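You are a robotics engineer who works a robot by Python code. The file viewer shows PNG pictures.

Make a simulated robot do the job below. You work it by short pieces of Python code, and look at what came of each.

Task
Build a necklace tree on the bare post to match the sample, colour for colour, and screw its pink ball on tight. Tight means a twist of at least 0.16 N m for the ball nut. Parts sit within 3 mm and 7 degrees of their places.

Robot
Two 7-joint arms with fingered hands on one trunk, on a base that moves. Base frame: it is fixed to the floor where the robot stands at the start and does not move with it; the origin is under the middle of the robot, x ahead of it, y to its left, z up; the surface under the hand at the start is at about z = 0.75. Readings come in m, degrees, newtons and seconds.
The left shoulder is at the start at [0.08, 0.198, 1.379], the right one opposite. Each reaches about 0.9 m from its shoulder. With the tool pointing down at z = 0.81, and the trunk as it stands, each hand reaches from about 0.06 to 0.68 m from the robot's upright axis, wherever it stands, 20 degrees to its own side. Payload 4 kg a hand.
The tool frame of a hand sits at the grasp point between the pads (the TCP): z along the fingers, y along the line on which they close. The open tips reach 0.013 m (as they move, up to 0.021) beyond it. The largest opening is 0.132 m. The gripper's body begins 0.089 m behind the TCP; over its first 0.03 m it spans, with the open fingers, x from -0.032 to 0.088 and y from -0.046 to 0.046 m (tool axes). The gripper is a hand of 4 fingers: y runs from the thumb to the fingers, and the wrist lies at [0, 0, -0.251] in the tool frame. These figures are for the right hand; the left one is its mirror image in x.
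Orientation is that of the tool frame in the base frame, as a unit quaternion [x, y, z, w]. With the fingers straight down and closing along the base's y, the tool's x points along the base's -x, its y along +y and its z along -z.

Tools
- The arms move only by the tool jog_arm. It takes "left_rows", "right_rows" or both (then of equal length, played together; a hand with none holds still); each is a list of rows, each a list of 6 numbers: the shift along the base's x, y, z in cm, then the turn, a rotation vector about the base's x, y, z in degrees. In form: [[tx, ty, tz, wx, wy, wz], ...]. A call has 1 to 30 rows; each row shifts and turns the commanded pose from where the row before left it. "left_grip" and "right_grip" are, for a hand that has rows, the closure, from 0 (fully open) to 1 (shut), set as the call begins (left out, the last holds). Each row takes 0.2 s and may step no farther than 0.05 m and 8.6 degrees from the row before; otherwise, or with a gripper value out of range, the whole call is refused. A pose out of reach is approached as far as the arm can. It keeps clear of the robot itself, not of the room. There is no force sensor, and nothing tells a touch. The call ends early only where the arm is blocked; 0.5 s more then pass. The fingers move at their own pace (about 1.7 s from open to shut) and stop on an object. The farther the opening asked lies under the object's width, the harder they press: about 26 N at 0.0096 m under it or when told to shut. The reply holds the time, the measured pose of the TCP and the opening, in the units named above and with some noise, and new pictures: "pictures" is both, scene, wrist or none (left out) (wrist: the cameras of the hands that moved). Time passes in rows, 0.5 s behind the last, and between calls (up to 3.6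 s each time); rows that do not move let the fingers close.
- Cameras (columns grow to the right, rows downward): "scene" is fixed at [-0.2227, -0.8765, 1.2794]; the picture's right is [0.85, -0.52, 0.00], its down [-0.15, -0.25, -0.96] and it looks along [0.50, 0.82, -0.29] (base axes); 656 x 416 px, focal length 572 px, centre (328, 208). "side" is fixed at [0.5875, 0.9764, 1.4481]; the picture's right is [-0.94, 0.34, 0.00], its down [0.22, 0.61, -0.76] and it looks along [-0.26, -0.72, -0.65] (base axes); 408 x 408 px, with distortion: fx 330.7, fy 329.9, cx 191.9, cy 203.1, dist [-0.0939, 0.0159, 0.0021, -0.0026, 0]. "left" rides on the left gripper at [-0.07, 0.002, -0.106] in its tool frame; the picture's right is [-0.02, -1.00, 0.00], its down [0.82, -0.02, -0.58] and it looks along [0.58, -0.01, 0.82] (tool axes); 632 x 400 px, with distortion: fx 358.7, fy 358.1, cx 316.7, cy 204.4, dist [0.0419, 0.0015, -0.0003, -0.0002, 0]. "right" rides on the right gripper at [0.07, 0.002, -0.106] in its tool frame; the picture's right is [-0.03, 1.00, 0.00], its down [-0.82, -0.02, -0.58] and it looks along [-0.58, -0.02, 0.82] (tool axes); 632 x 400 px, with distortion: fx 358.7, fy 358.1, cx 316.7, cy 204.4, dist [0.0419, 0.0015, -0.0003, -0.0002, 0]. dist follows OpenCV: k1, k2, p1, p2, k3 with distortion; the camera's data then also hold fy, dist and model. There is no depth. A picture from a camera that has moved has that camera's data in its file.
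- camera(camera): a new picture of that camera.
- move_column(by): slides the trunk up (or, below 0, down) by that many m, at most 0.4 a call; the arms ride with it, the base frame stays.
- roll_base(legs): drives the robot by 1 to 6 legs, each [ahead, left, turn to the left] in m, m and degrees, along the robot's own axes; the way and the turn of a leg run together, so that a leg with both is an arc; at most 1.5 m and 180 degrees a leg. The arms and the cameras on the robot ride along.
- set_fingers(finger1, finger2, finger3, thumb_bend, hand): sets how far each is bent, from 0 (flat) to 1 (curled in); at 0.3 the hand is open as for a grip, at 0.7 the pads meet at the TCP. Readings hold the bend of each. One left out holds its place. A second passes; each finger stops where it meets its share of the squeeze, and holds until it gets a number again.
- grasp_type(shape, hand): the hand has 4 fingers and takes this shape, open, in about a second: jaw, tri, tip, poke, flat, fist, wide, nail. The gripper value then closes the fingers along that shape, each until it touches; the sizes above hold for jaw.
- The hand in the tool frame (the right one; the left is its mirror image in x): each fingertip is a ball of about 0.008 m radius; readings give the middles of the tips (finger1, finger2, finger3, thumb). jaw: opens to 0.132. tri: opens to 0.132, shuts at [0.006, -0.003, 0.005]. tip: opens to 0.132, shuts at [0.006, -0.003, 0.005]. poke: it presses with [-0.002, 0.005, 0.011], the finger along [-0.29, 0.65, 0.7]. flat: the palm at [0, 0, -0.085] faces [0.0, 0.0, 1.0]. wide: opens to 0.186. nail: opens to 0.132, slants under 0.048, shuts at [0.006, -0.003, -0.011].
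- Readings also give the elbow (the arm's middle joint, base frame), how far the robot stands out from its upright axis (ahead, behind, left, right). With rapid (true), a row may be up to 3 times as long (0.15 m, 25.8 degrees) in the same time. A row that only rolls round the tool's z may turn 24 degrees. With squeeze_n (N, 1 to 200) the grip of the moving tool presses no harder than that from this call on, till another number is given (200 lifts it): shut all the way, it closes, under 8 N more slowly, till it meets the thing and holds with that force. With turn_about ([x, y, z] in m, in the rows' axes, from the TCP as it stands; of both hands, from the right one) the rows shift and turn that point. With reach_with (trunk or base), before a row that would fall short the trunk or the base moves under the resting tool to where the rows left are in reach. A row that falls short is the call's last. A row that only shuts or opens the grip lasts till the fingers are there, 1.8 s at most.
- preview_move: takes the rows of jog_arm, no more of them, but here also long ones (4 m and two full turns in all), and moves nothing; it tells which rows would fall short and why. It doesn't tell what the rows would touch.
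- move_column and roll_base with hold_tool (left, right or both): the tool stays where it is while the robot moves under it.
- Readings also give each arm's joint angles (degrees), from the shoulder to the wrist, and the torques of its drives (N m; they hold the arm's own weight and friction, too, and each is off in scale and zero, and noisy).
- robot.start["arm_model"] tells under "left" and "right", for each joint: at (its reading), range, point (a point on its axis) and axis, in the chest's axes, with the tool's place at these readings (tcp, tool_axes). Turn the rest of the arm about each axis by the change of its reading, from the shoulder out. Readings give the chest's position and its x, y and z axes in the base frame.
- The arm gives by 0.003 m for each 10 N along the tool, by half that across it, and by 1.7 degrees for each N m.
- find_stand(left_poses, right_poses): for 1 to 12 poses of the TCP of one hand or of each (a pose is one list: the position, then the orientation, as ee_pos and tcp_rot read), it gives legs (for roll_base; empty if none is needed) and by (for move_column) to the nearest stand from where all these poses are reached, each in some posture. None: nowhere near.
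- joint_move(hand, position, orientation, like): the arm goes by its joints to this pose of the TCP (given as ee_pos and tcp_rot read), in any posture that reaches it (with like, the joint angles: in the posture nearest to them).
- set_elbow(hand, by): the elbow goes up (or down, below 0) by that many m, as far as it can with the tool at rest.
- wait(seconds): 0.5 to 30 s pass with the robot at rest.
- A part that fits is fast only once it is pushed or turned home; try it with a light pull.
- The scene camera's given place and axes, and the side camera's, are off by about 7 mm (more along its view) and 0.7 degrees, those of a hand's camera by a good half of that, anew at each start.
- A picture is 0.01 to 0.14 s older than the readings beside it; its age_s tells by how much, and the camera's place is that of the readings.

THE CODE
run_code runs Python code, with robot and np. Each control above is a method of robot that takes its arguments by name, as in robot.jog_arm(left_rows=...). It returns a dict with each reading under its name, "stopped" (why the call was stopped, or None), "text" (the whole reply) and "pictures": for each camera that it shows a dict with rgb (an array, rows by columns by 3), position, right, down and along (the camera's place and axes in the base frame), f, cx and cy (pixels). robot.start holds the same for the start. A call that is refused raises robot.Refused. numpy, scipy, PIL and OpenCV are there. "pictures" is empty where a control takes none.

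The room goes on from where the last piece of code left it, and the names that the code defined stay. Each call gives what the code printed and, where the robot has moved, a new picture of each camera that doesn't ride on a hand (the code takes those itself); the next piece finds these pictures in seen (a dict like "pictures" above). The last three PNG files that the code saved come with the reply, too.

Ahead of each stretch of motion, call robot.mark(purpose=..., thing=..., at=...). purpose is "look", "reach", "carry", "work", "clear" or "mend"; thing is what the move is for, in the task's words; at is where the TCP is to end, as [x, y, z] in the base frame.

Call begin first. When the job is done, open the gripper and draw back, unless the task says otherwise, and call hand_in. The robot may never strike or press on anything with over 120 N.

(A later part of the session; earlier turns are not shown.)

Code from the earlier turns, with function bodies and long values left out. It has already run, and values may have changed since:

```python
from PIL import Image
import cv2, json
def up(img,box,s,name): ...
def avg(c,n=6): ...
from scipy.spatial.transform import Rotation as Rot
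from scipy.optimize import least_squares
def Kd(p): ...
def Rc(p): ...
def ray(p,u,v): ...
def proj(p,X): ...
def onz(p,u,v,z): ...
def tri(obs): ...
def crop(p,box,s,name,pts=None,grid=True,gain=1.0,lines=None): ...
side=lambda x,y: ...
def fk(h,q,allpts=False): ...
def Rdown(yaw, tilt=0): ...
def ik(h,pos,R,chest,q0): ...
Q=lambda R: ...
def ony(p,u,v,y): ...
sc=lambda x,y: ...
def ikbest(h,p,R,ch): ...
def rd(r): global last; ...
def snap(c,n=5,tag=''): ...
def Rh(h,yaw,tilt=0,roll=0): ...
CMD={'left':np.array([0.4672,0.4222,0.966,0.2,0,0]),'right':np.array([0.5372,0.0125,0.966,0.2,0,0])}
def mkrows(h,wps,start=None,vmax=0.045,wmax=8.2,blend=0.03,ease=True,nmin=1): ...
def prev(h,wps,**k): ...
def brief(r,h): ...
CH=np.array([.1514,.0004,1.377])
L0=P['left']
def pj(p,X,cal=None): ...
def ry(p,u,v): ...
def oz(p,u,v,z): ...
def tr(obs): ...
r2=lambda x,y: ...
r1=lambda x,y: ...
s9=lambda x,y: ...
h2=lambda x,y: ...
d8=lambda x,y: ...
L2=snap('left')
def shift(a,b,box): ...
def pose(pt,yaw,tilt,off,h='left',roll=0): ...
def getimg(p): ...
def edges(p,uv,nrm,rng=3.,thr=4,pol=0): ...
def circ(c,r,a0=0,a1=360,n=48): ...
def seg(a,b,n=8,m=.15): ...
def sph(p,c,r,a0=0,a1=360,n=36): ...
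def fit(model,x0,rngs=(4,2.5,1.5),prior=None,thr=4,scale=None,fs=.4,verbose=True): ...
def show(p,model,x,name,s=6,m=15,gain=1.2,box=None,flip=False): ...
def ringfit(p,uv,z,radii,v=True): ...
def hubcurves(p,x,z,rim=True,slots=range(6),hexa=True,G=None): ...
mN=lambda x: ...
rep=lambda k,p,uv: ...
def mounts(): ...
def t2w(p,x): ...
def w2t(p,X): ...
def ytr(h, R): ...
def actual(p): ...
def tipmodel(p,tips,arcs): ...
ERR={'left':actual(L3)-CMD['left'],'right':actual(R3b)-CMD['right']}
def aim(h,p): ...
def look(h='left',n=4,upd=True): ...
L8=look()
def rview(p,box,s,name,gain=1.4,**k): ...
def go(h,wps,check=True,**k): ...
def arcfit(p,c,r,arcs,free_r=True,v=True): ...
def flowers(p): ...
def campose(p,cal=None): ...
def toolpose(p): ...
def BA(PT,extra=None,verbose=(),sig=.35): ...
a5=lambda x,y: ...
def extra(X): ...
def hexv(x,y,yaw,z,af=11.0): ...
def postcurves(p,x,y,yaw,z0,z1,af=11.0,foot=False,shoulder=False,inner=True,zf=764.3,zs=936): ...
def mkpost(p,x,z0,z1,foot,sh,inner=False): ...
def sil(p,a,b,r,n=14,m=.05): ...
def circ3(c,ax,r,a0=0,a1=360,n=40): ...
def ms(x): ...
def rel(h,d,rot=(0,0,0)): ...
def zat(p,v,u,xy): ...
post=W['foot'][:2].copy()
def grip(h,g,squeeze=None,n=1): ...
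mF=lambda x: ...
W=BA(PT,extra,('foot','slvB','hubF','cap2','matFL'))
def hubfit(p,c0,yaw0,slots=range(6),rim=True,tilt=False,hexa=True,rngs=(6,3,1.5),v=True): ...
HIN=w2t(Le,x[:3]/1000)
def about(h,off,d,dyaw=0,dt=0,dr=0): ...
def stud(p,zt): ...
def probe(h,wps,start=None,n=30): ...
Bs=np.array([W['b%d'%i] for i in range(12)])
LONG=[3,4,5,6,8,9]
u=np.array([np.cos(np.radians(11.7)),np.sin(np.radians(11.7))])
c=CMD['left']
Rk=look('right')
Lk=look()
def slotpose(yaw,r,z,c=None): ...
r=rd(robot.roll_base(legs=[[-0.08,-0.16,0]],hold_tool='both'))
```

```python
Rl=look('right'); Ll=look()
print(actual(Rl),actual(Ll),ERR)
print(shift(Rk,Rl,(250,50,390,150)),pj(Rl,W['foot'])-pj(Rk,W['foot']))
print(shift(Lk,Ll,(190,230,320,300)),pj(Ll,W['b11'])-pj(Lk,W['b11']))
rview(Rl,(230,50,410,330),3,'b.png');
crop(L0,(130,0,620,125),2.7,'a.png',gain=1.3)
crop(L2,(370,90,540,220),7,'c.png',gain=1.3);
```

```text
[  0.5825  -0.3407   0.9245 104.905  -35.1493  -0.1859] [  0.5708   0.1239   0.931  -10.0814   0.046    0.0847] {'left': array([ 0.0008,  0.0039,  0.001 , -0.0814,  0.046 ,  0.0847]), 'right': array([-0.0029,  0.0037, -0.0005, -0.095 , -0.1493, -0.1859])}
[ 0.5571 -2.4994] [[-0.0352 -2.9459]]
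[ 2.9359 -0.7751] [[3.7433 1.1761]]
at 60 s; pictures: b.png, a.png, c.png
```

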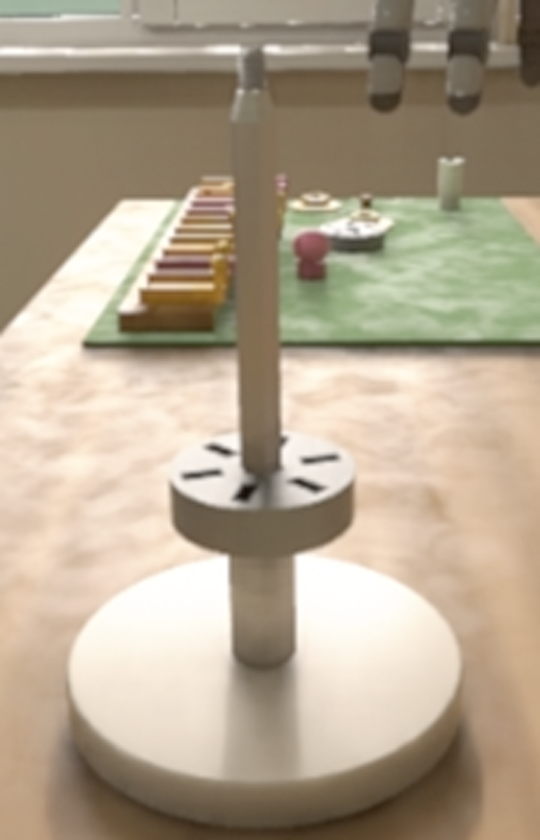

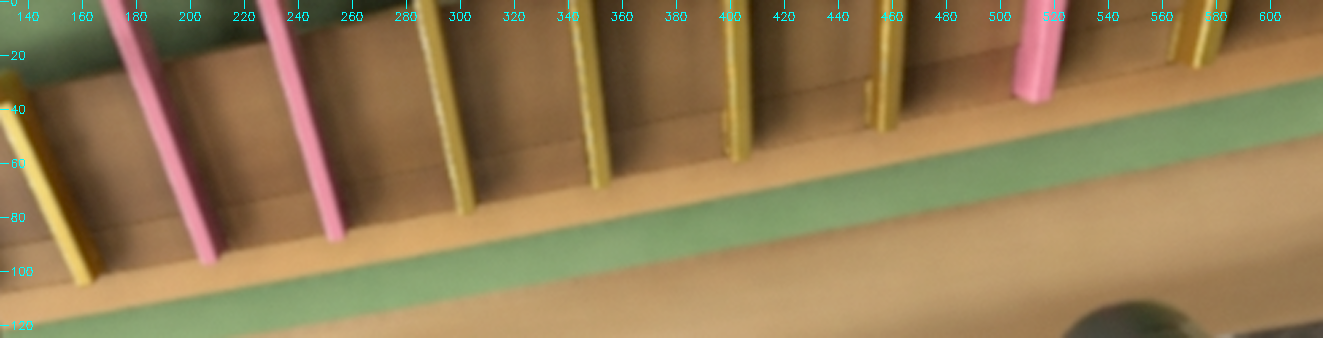

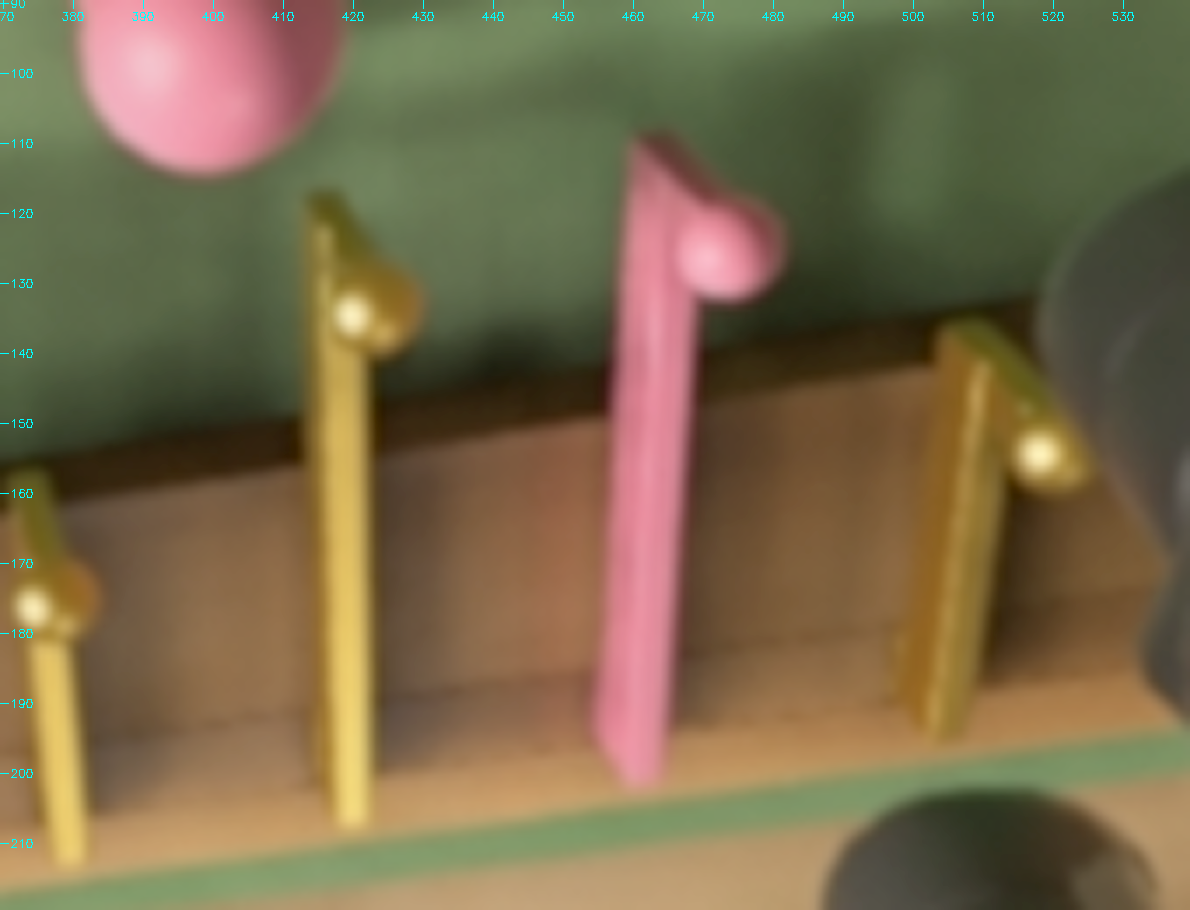

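```python
CH=np.array([.0708,-.1564,1.375])
CMD['left']=actual(Ll); CMD['left'][3:]=[-10,0,0]; ERR['left']=np.zeros(6)
CMD['right']=actual(Rl); CMD['right'][3:]=[105,-35,0]; ERR['right']=np.zeros(6)
A=np.array([W[k][:2] for k in ('sp1','sg1','sp2','sp3','sg3')])
s=least_squares(lambda x:np.linalg.norm(A-x[:2],axis=1)-x[2],[.82,.028,.1]); SC=s.x[:2]; print(s.x,s.fun)
print([np.linalg.norm(W[k][:2]-SC) for k in ('su1','su2','su3','su5','su6')])
def onplane(p,u,v,o,n):
    t,r=ry(p,u,v); return t+r*((o-t)@n)/(r@n)
e=np.r_[W['sp1'][:2]-SC,0]; e/=np.linalg.norm(e); n=np.array([-e[1],e[0],0]); n*=np.sign(n@(campose(L8)[1]-W['sp1']))
for nm,xy in dict(corner=(1168,337),bot=(800,288),inner=(1141,282),top=(800,237),pinout=(1190,250),pinin=(1153,240)).items():
    X=onplane(L8,*a5(*xy),W['sp1']+n*.0025,n); print(nm,(X-W['sp1'])@e*1000,(X-W['sp1'])[2]*1000)
fit(lambda x:[(L8,sph(L8,x[:3]/1000,x[3]/1000,150,400))],np.r_[W['sp1']*1000,5],prior=[1,1,1,3])
c7=lambda x,y:(370+(x+.5)/7-.5,90+(y+.5)/7-.5)
c27=lambda x,y:(130+(x+.5)/2.7-.5,(y+.5)/2.7-.5)
for i,a,b in ((9,(643,788),(1038,101)),(8,(353,826),(888,130)),(7,(70,866),(740,161)),(10,(945,741),(1203,67))):
    X,e_=tr([(L2,*c7(*a)),(L0,*c27(*b))]); d=Bs[i]-X; print(i,X,e_,np.linalg.norm(d[:2]),np.degrees(np.arctan2(d[1],d[0])),d[2])
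```

```text
[0.8153 0.025  0.1003] [-0.0003  0.0001  0.     -0.0002  0.0003]
[np.float64(0.06675832557377791), np.float64(0.06750923319328987), np.float64(0.06732927221423074), np.float64(0.06752943033399714), np.float64(0.06722787039491261)]
corner 3.9887950795916653 -27.089133534504704
bot -67.01098315581103 -27.58824205419841
inner -3.632192390923622 -14.84922765126051
top -67.28527639363054 -15.286183886735527
pinout 3.423538932454773 -6.208511049847654
pinin -3.454197946940032 -5.092450626048461
fit [741.07 -41.58 889.43   4.73] sd [0.47 0.65 0.72 0.06] n 40 med 0.05 inl 1.0
9 [0.3357 0.2806 0.7835] [[-0.6, -0.2], [0.5, 0.2]] 0.08810422142061822 11.742384595634368 0.01796264972310857
8 [0.3284 0.3193 0.7844] [[-0.3, -0.1], [0.2, 0.1]] 0.08756183832280198 11.637952945941416 0.017086686500993653
7 [0.3196 0.3583 0.7837] [[-0.5, -0.1], [0.4, 0.1]] 0.0560668870171759 11.311847096314711 0.017648972180506317
10 [0.3438 0.2405 0.7824] [[-0.0, -0.0], [0.0, 0.0]] 0.05517227391839628 13.768484744634769 0.019043990858434
at 60 s; pictures: none, as the robot has not moved
```

```python
RY=11.7
def rackpose(i,z,rt):
    rb=.1003 if i in LONG else .0673
    return np.r_[Bs[i,:2]-u*(rb-rt),z,RY,0,0]
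tg=rackpose(5,.790,.066)
robot.mark(purpose="reach",thing="long gold arm",at=[float(x) for x in tg[:3]])
r=go('left',[[.42,.38,.87,8,0],rackpose(5,.835,.066)],grip=.865,blend=.05,post=1); print(r['left_fingertips'])
La=look(); print(actual(La))
crop(La,(0,0,632,400),2,'a.png',gain=1.2,pts=[pj(La,b)[0] for b in Bs[2:9]]);
```

```text
left t 63.4 pos [0.3552, 0.4459, 0.8356] cmd [ 0.3554  0.446   0.835  11.7     0.      0.    ] w 0.0177 q [62.7, -1.2, 49.8, 42.4, 35.7, -110.3, 74.3] stop None
[[-0.0182, 0.017, 0.005], [0.0181, 0.0172, 0.0051], [0.018, -0.0164, 0.0051], [-0.0174, -0.0166, 0.0048]]
[ 0.355   0.4445  0.8353 11.4102  0.1669 -0.1733]
at 63 s; pictures: scene, side, a.png
```

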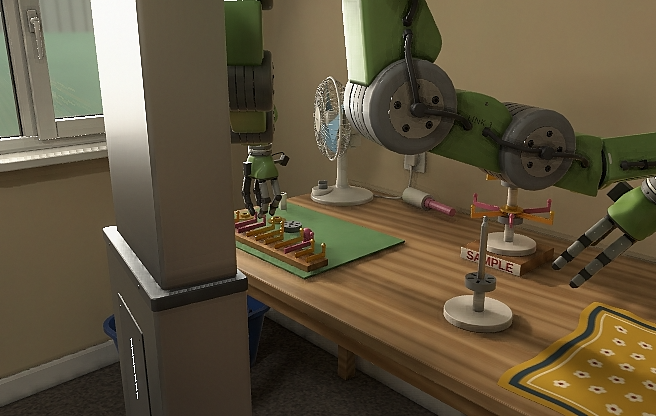

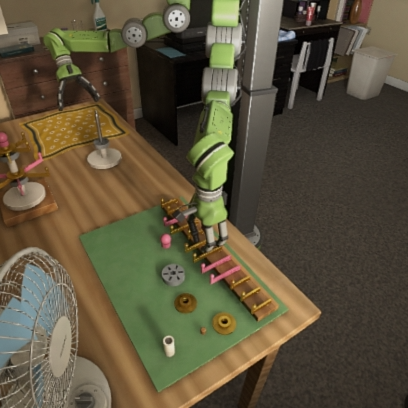

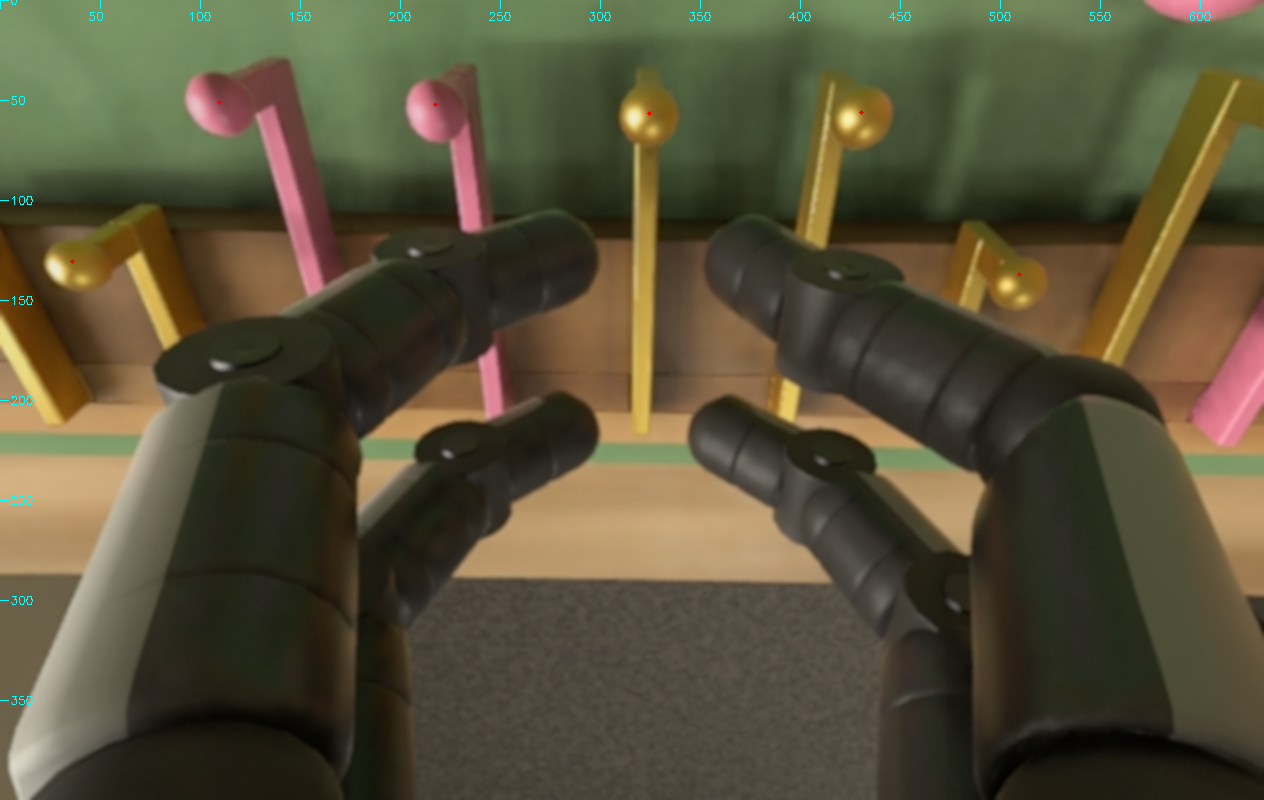

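```python
La=look()
AG=dict(top=15.2,bot=27.3,end=3.7,t=4.6,rb=4.8,Ll=87.5,Ls=54.5)
def armR(yaw,pitch,roll):  # columns: outward, lateral, up ; pitch>0 lifts the hook end
    return Rot.from_euler('ZYX',[yaw,-pitch,roll],degrees=True).as_matrix()
def armcurves(p,ball,R,L,G,spans=None,endface=True,root=True,ballarc=(0,360)):
    P_=lambda s,y,z:ball+R@np.array([s,y,z])/1000
    cy=(campose(p)[1]-ball)@R[:,1]*1000; out=[]
    if ballarc: out.append((p,sph(p,ball,G['rb']/1000,*ballarc,n=30)))
    for sg in (1,-1):
        z=-G['bot'] if sg*cy>G['t']/2 else -G['top']
        for a,b in (spans or [(-L+2,-14)]):
            out.append((p,seg(P_(a,sg*G['t']/2,z),P_(b,sg*G['t']/2,z),max(4,int((b-a)/2.5)),0)))
    if root: out.append((p,seg(P_(-L,-G['t']/2,-G['top']),P_(-L,G['t']/2,-G['top']),5,.3)))
    if endface: out.append((p,seg(P_(G['end'],-G['t']/2,-G['bot']),P_(G['end'],G['t']/2,-G['bot']),5,.3)))
    return out
def m(x):
    G=dict(AG,t=x[4],rb=x[5]); return armcurves(La,x[:3]/1000,armR(x[3],0,0),x[6],G)
x=fit(m,np.r_[Bs[5]*1000,11.7,4.6,4.8,87.5],prior=[3,3,.3,3,1,1,2]); show(La,m,x,'a.png',s=5,m=40)
xa=x
print(w2t(La,x[:3]/1000))
crop(La,(540,20,632,240),5,'b.png',gain=1.4);crop(La,(0,80,110,230),6,'c.png',gain=1.4);
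```

```text
Traceback (most recent call last):
  File "code60", line 19, in <module>
    x=fit(m,np.r_[Bs[5]*1000,11.7,4.6,4.8,87.5],prior=[3,3,.3,3,1,1,2]); show(La,m,x,'a.png',s=5,m=40)
  File "code23", line 48, in fit
    s=least_squares(f,x,loss='cauchy',f_scale=fs,x_scale='jac',diff_step=None); x=s.x
  File "code23", line 45, in f
    res=[((pj(it[0],it[1])-e)*n).sum(1)[ok] for it,(e,n,ok) in zip(model(x),M)]
           ~~~~~~~~~~~~~~~^~
ValueError: operands could not be broadcast together with shapes (34,2) (28,2)
at 63 s; pictures: none, as the robot has not moved
```

```python
def armcurves(p,ball,R,L,G,spans=None,endface=True,root=True,ballarc=(0,360),sides=None):
    P_=lambda s,y,z:ball+R@np.array([s,y,z])/1000
    cy=(campose(p)[1]-ball)@R[:,1]*1000; out=[]
    if ballarc: out.append((p,sph(p,ball,G['rb']/1000,*ballarc,n=30)))
    for sg in (1,-1):
        z=-G['bot'] if sg*cy>G['t']/2 else -G['top']
        for a,b in (spans or [(-L+2,-14)]):
            out.append((p,seg(P_(a,sg*G['t']/2,z),P_(b,sg*G['t']/2,z),20 if spans is None else 8,0)))
    if root: out.append((p,seg(P_(-L,-G['t']/2,-G['top']),P_(-L,G['t']/2,-G['top']),5,.3)))
    if endface: out.append((p,seg(P_(G['end'],-G['t']/2,-G['bot']),P_(G['end'],G['t']/2,-G['bot']),5,.3)))
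    return out
x=fit(m,np.r_[Bs[5]*1000,11.7,4.6,4.8,87.5],prior=[3,3,.3,3,1,1,2]); show(La,m,x,'a.png',s=5,m=40)
xa=x
print(w2t(La,x[:3]/1000))
crop(La,(520,20,632,240),5,'b.png',gain=1.4);crop(La,(0,80,110,230),6,'c.png',gain=1.4);
```

```text
fit [388.49 452.89 801.43  11.94   4.94   5.42  89.21] sd [0.08 0.05 0.3  0.06 0.07 0.04 0.19] n 75 med 0.16 inl 0.95
[-0.0344  0.0015  0.034 ]
at 63 s; pictures: a.png, b.png, c.png
```

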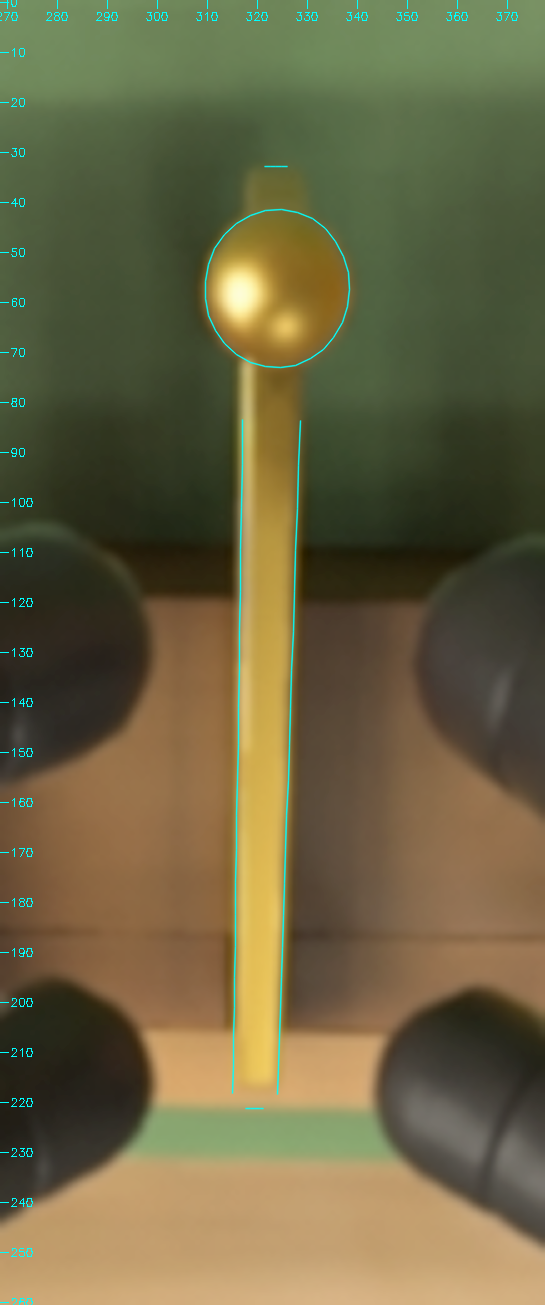

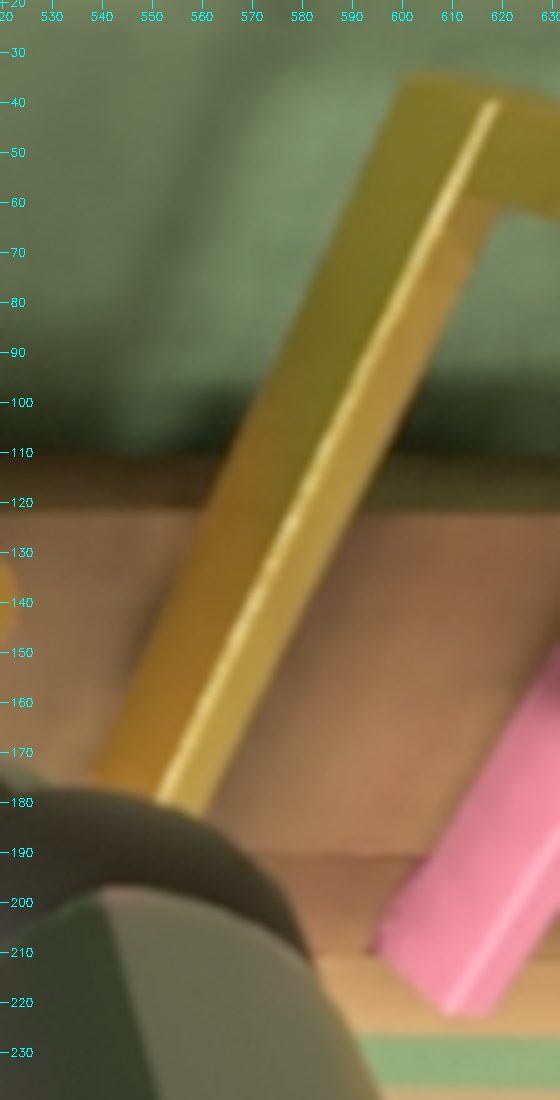

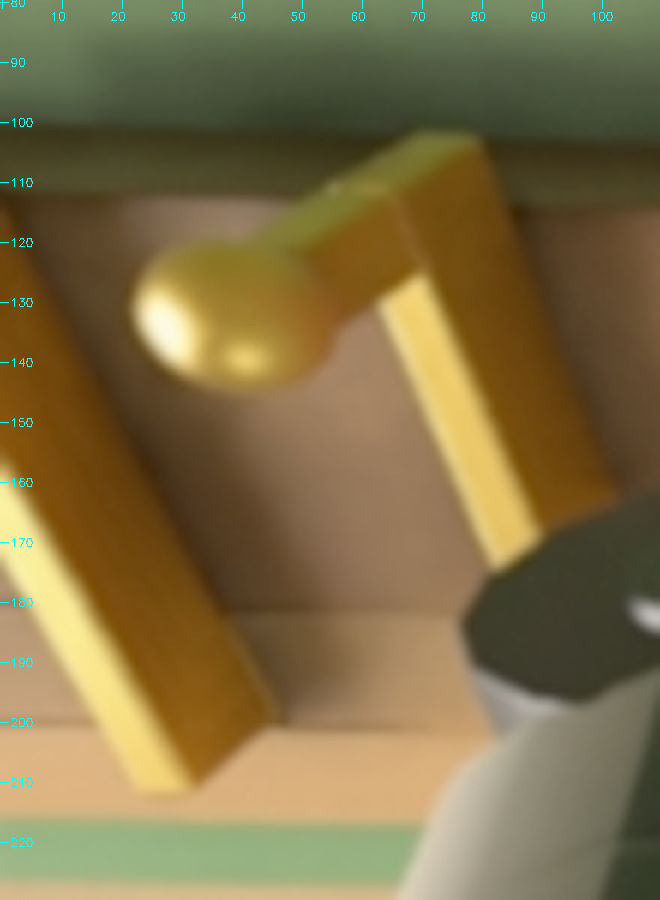

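```python
lat=np.array([-u[1],u[0]])
r=go('left',[rel('left',[*(lat*1.2),-44.5])],vmax=.015,post=1)
Lb2=look(); print(actual(Lb2))
def m(x):
    G=dict(AG,t=x[4],rb=x[5]); return armcurves(Lb2,x[:3]/1000,armR(x[3],0,0),x[6],G)
x=fit(m,np.r_[xa[:4],5,5.4,85.7],rngs=(5,2.5,1.5),prior=[3,3,.3,3,1,1,2]); show(Lb2,m,x,'a.png',s=4,m=40)
print(w2t(Lb2,x[:3]/1000))
crop(Lb2,(0,0,632,400),2,'b.png',gain=1.3,pts=[pj(Lb2,b)[0] for b in Bs[2:9]]);
```

```text
left t 64.5 pos [0.3567, 0.4484, 0.7904] cmd [ 0.3552  0.4472  0.7905 11.7     0.      0.    ] w 0.0177 q [62.8, 4.0, 41.2, 37.5, 30.5, -99.3, 68.9] stop None
[ 0.3543  0.4469  0.7891 11.4423 -0.0106 -0.0892]
fit [387.2  452.93 799.51  11.95   4.58   5.53  87.01] sd [0.16 0.06 0.54 0.04 0.06 0.04 0.42] n 80 med 0.13 inl 0.94
[-0.0334 -0.0006 -0.0104]
at 65 s; pictures: scene, side, a.png, b.png
```

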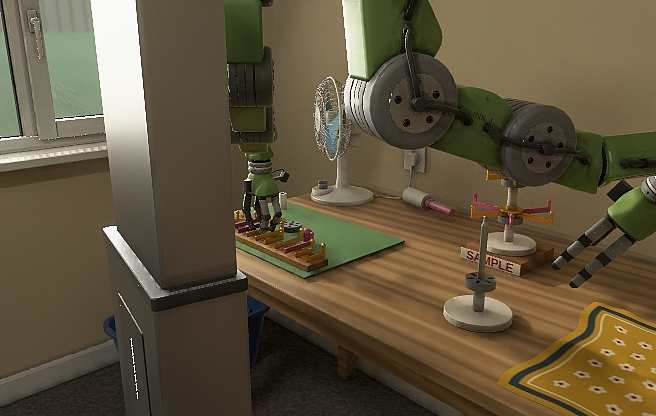

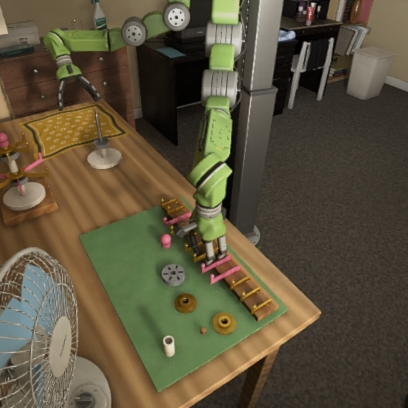

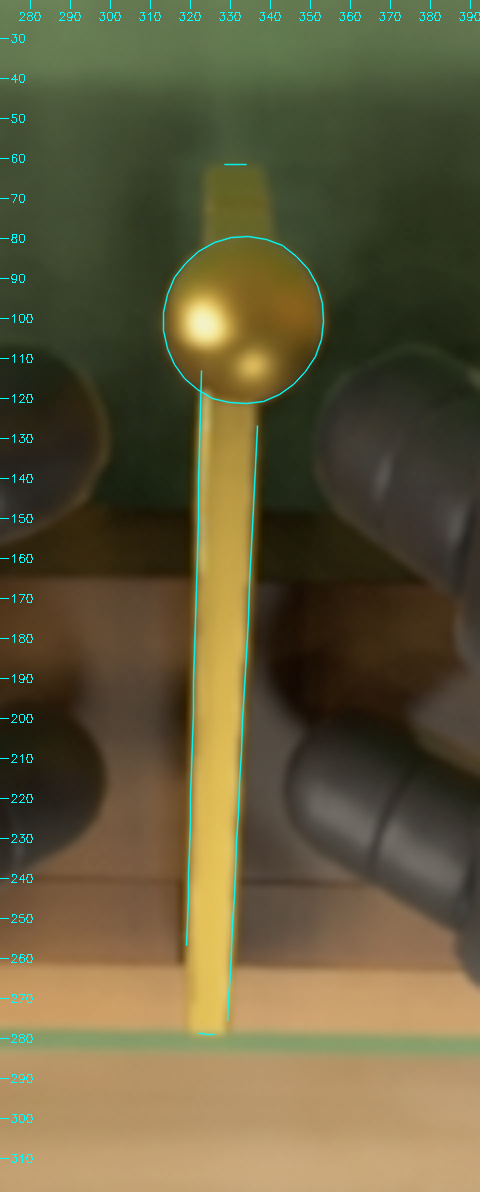

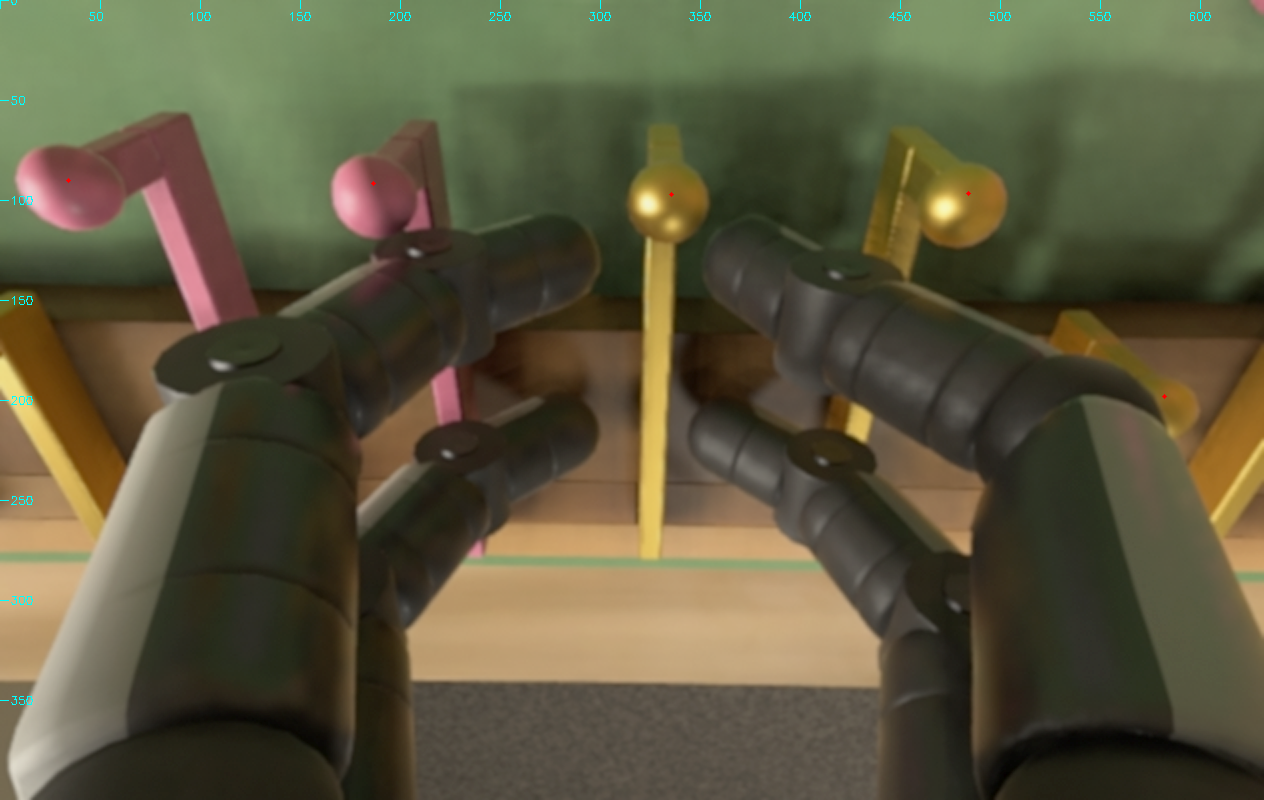

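```python
r=go('left',[rel('left',[*(lat*-1.3),-.7])],quiet=True)
Lp0=look()
r=grip('left',1.0,squeeze=18)
Lp1=look()
robot.mark(purpose="carry",thing="long gold arm to the lower hub",at=[float(x) for x in slotpose(27.5,.066,.847)[:3]])
r=go('left',[rel('left',[0,0,20]),rel('left',[0,0,60])],vmax=.012,post=1); print(r['left_fingertips'])
Lp2=look()
im=np.hstack([crop(p,(270,40,390,310),4,None,gain=1.3) for p in (Lp0,Lp1,Lp2)]); Image.fromarray(im).save('a.png')
```

```text
grip 0.0022 jaw [[-0.0174, 0.0082, 0.0041], [0.0181, 0.0069, 0.0045], [0.0182, -0.0065, 0.0049], [-0.0177, -0.0068, 0.0045]] None
left t 68.3 pos [0.3553, 0.4456, 0.8499] cmd [ 0.3554  0.4459  0.8498 11.7     0.      0.    ] w 0.0022 q [62.7, -2.2, 52.8, 40.9, 36.2, -111.2, 74.6] stop None
[[-0.0174, 0.0082, 0.0041], [0.0181, 0.0069, 0.0045], [0.0182, -0.0065, 0.0049], [-0.0177, -0.0068, 0.0045]]
at 68 s; pictures: scene, side, a.png
```

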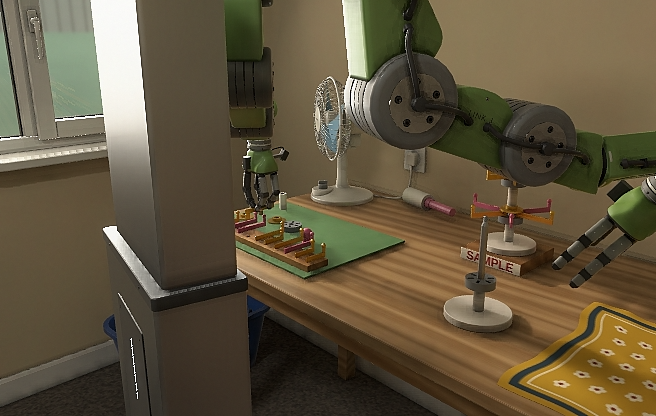

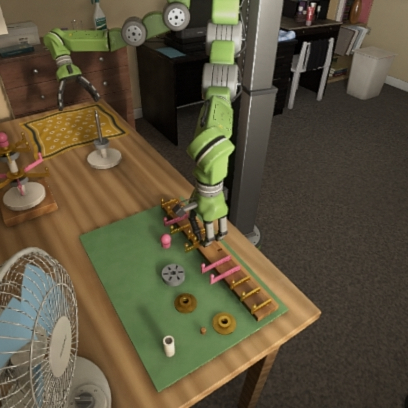

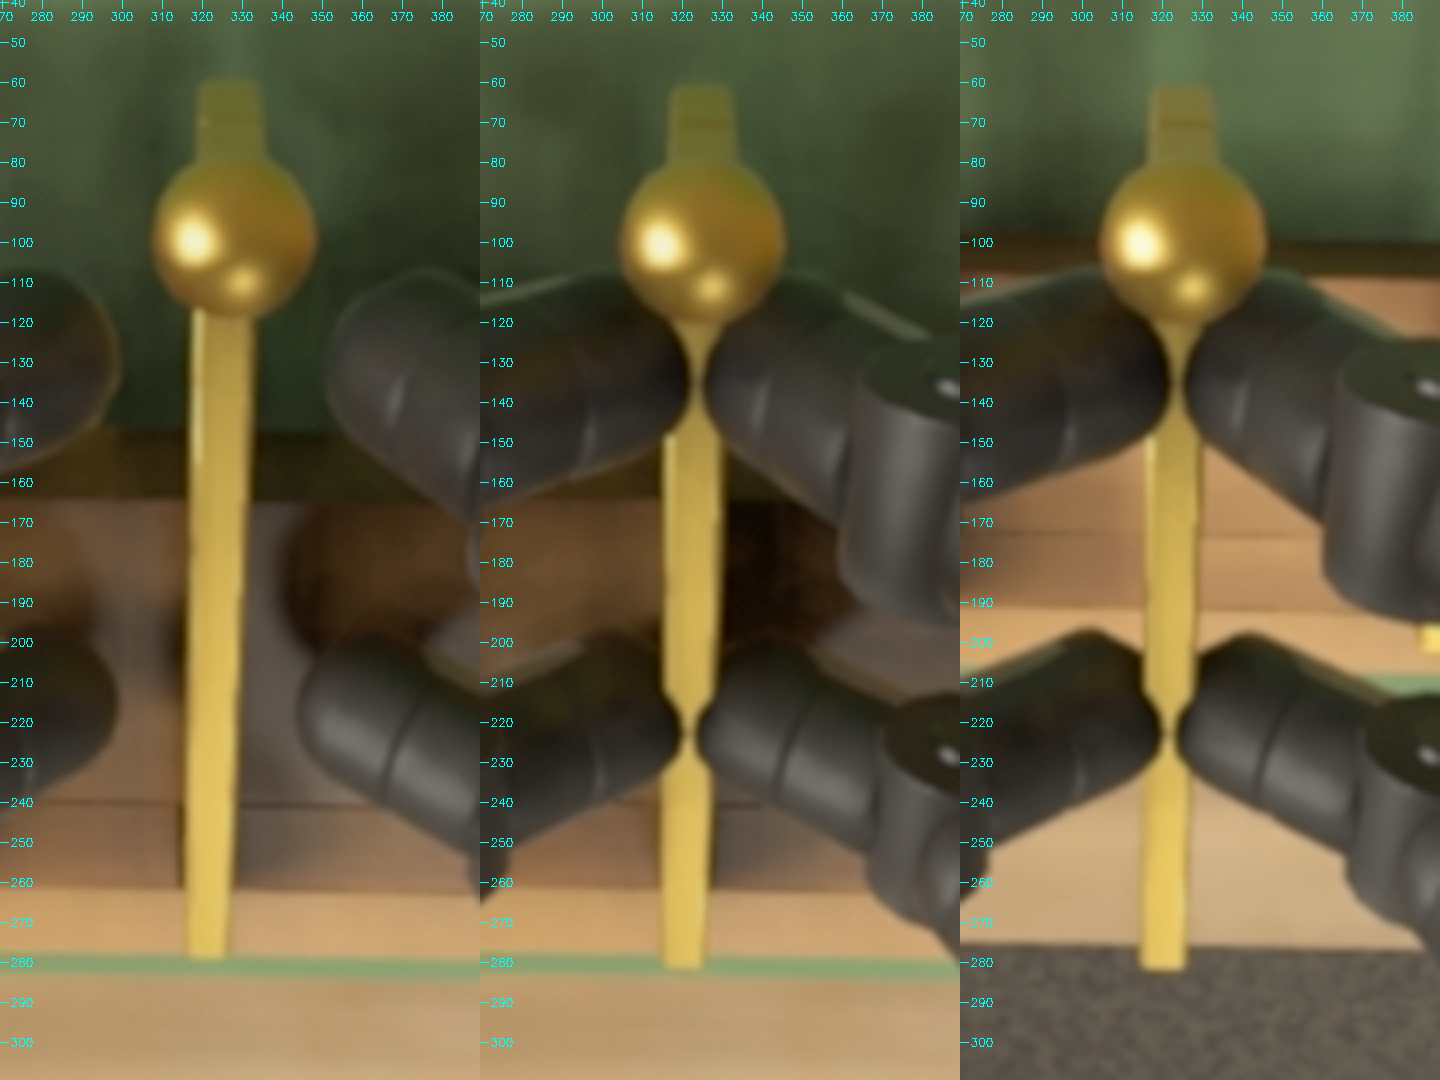

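```python
hv=slotpose(27.5,.0655,.873); 
r=go('left',[[.40,.39,.895,13,0],[.585,.03,.90,24,0],slotpose(27.5,.076,.89)+[0,.004,0,0,0,0],hv],blend=.05,vmax=.04,post=1)
Lh=look(); Rh_=look('right'); print(actual(Lh))
crop(Lh,(200,40,450,400),3,'a.png',gain=1.4)
rview(Rh_,(190,130,380,260),7,'b.png');
```

```text
left t 72.9 pos [0.5925, -0.1279, 0.8732] cmd [ 0.592  -0.1283  0.873  27.5     0.      0.    ] w 0.0022 q [-21.0, 0.3, 65.4, 22.3, 33.7, -106.4, 172.0] stop None
[ 0.5923 -0.1283  0.8725 27.3639  0.1073  0.1623]
at 73 s; pictures: scene, side, a.png, b.png
```

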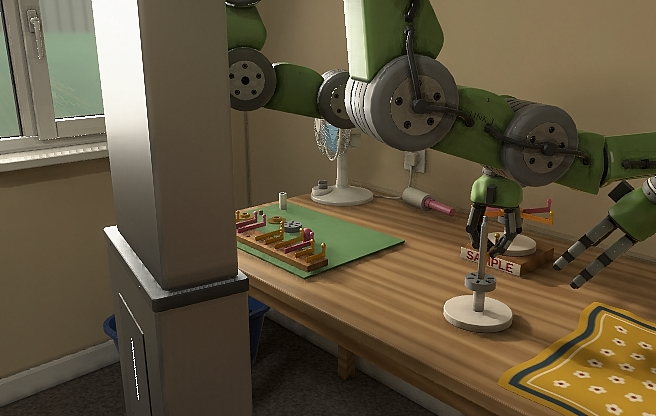

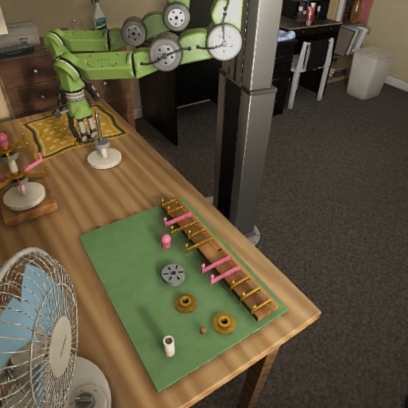

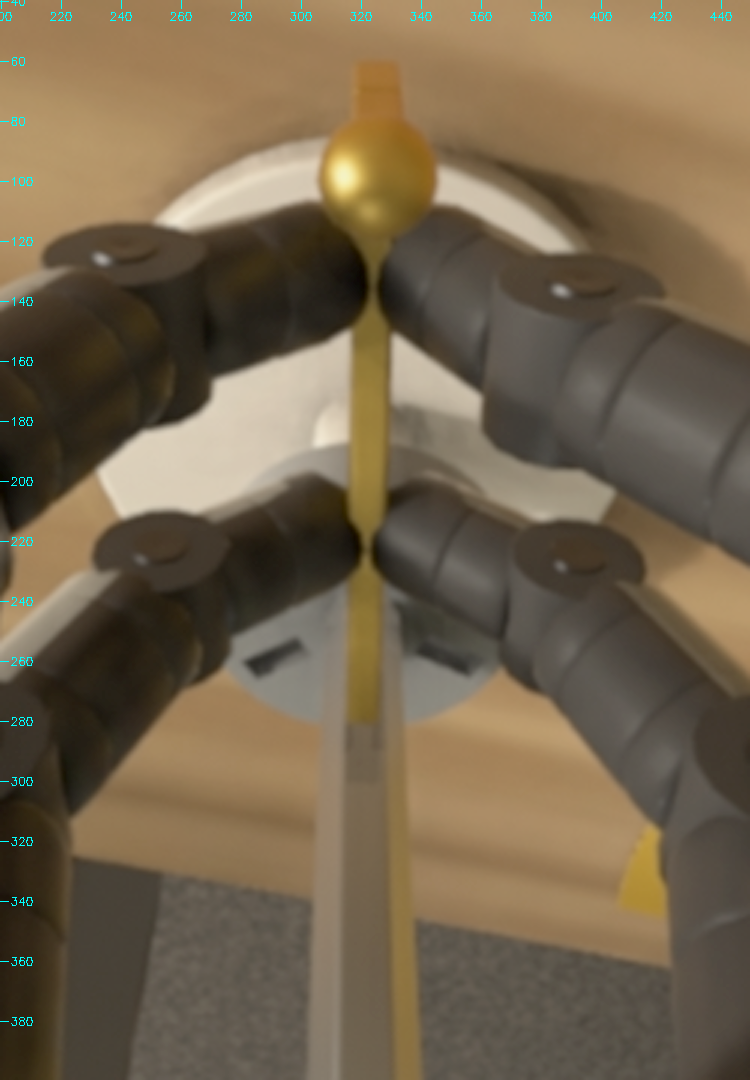

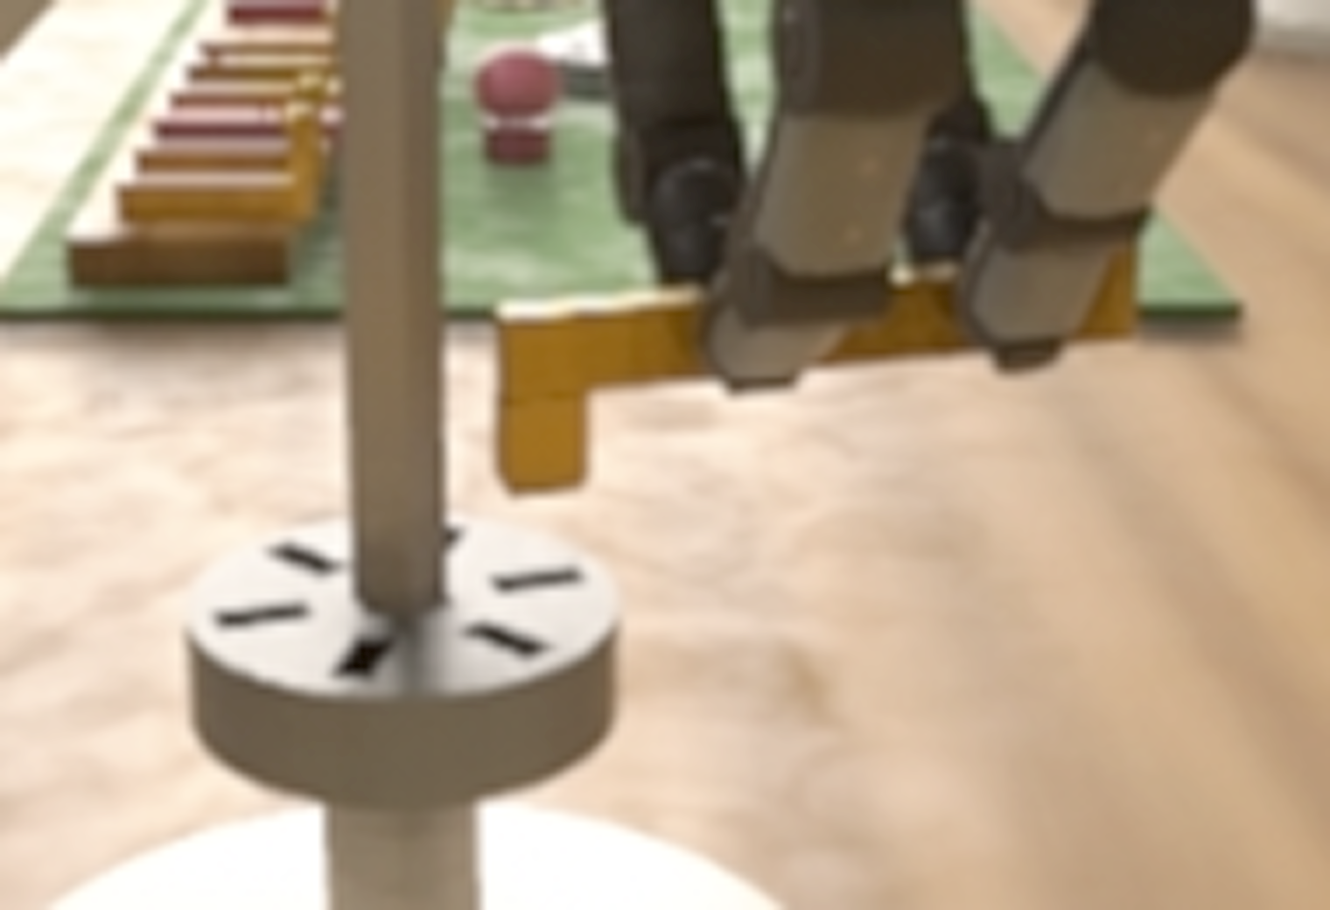

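```python
Lh=look(); Rh_=look('right')
ST=dict(c=np.array([.5341,-.1584]),zf=.7647,yaw=27.5,hz=.8307,hyaw=27.5)
HG=np.array([29,12.75,25.25,5.55,12.6])
def handmask(p,tips=None,extra=6):
    """pixels covered by the own fingers (capsule model)"""
    return None
def keep(p,curves,maskfn):
    out=[]
    for it in curves:
        C=it[1]; ok=maskfn(pj(p,C),C); 
        idx=np.nonzero(ok)[0]
        if len(idx)<3: continue
        for g in np.split(idx,np.nonzero(np.diff(idx)>1)[0]+1):
            if len(g)>=3: out.append(g)
    return out
def standcurves(p,hz,hyaw,zpost,base=True,hubside=False,slots=range(6),inner=True):
    c=ST['c']; out=hubcurves(p,[c[0]*1000,c[1]*1000,hyaw],hz,G=HG,hexa=False,slots=slots,rim=False)
    t=campose(p)[1]; az=np.degrees(np.arctan2(t[1]-c[1],t[0]-c[0])); az=5*np.round(az/5) if 'az' not in p else p['az']; p['az']=az
    out.append((p,circ([*c,hz],.029,az+100,az+260,40)))
    out.append((p,circ([*c,hz],.029,az-80,az+80,40)))
    out.append((p,circ([*c,hz-.016],.029,az-75,az+75,40)))
    if 'mp' not in p: p['mp']=mkpost(p,[c[0]*1000,c[1]*1000,ST['yaw']],zpost[0]*1000,zpost[1]*1000,False,False,inner)
    out+=p['mp']([c[0]*1000,c[1]*1000,ST['yaw']],12.0)
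    if base:
        out.append((p,circ([*c,ST['zf']-.0005],.0647,az+100,az+260,40)))
        out.append((p,circ([*c,ST['zf']-.0115],.065,az-70,az+70,40)))
    return out
def masked(model,x0,maskfn):
    sel=[]
    for j,it in enumerate(model(x0)):
        ok=maskfn(it[0],pj(it[0],it[1])); idx=np.nonzero(ok)[0]
        if len(idx)<3: continue
        for g in np.split(idx,np.nonzero(np.diff(idx)>1)[0]+1):
            if len(g)>=3: sel.append((j,g))
    def m(x):
        c=model(x); return [(c[j][0],c[j][1][g]) for j,g in sel]
    return m
# mask of the closed left fingers and the held arm in the left picture
FM=np.zeros((400,632),np.uint8)
for poly in ([(0,100),(215,110),(268,108),(305,102),(325,110),(350,104),(375,118),(420,122),(632,150),(632,400),(440,400),(424,318),(400,285),(365,268),(365,255),(326,238),(318,236),(280,252),(275,268),(245,288),(226,315),(220,400),(0,400)],):
    cv2.fillPoly(FM,[np.array(poly,np.int32)],1)
for poly in ([(215,208),(250,182),(270,172),(272,165),(312,152),(312,194),(300,193),(272,206),(245,207),(228,222),(215,225)],[(335,156),(358,170),(358,188),(385,198),(410,202),(425,215),(420,225),(405,211),(375,212),(345,196),(333,198)]):
    cv2.fillPoly(FM,[np.array(poly,np.int32)],0)
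cv2.rectangle(FM,(312,55),(335,284),1,-1); cv2.circle(FM,(326,100),24,1,-1)
FM=cv2.dilate(FM,np.ones((3,3),np.uint8))
def inimg(uv): return (uv[:,0]>3)&(uv[:,0]<628)&(uv[:,1]>3)&(uv[:,1]<396)
def mleft(p,uv):
    ok=inimg(uv); u_=np.clip(uv.round().astype(int),0,[631,399]); return ok&(FM[u_[:,1],u_[:,0]]==0)
def camfit(p,curvefn,maskfn,extra0=(),extrap=(),rngs=(6,3,1.5),pri=(.15,.15,.15,2,2,2),thr=3,v=True):
    def model(x):
        p['d']=np.array(x[:6]); return curvefn(x[6:])
    x0=np.r_[p.get('d',np.zeros(6)),extra0]
    m=masked(model,x0,maskfn)
    x=fit(m,x0,rngs=rngs,prior=np.r_[pri,extrap],thr=thr,verbose=v); m(x)
    return x,m
Rh_['d']=np.zeros(6); Lh['d']=np.zeros(6)
x,m=camfit(Rh_,lambda e:standcurves(Rh_,e[1]/1000,e[0],(.84,.90),slots=[0,2,3,4,5],inner=False),lambda p,uv:inimg(uv),[27.5,830.7],[3,1]); show(Rh_,m,x,'b.png',s=5,flip=True)
xr=x
x,m=camfit(Lh,lambda e:standcurves(Lh,xr[7]/1000,e[0],(.86,.93),slots=[2,4]),mleft,[xr[6]],[1]); show(Lh,m,x,'a.png',s=4)
```

```text
fit [  0.38   0.07   0.15  -0.79   2.38   1.69  29.85 832.14] sd [0.13 0.16 0.08 0.91 0.89 0.39 0.3  0.2 ] n 338 med 0.24 inl 0.9
fit [-0.1   0.01 -0.23 -0.29 -0.54 -1.54 30.21] sd [0.08 0.12 0.19 0.5  0.31 0.14 0.27] n 151 med 0.13 inl 0.87
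at 73 s; pictures: b.png, a.png
```

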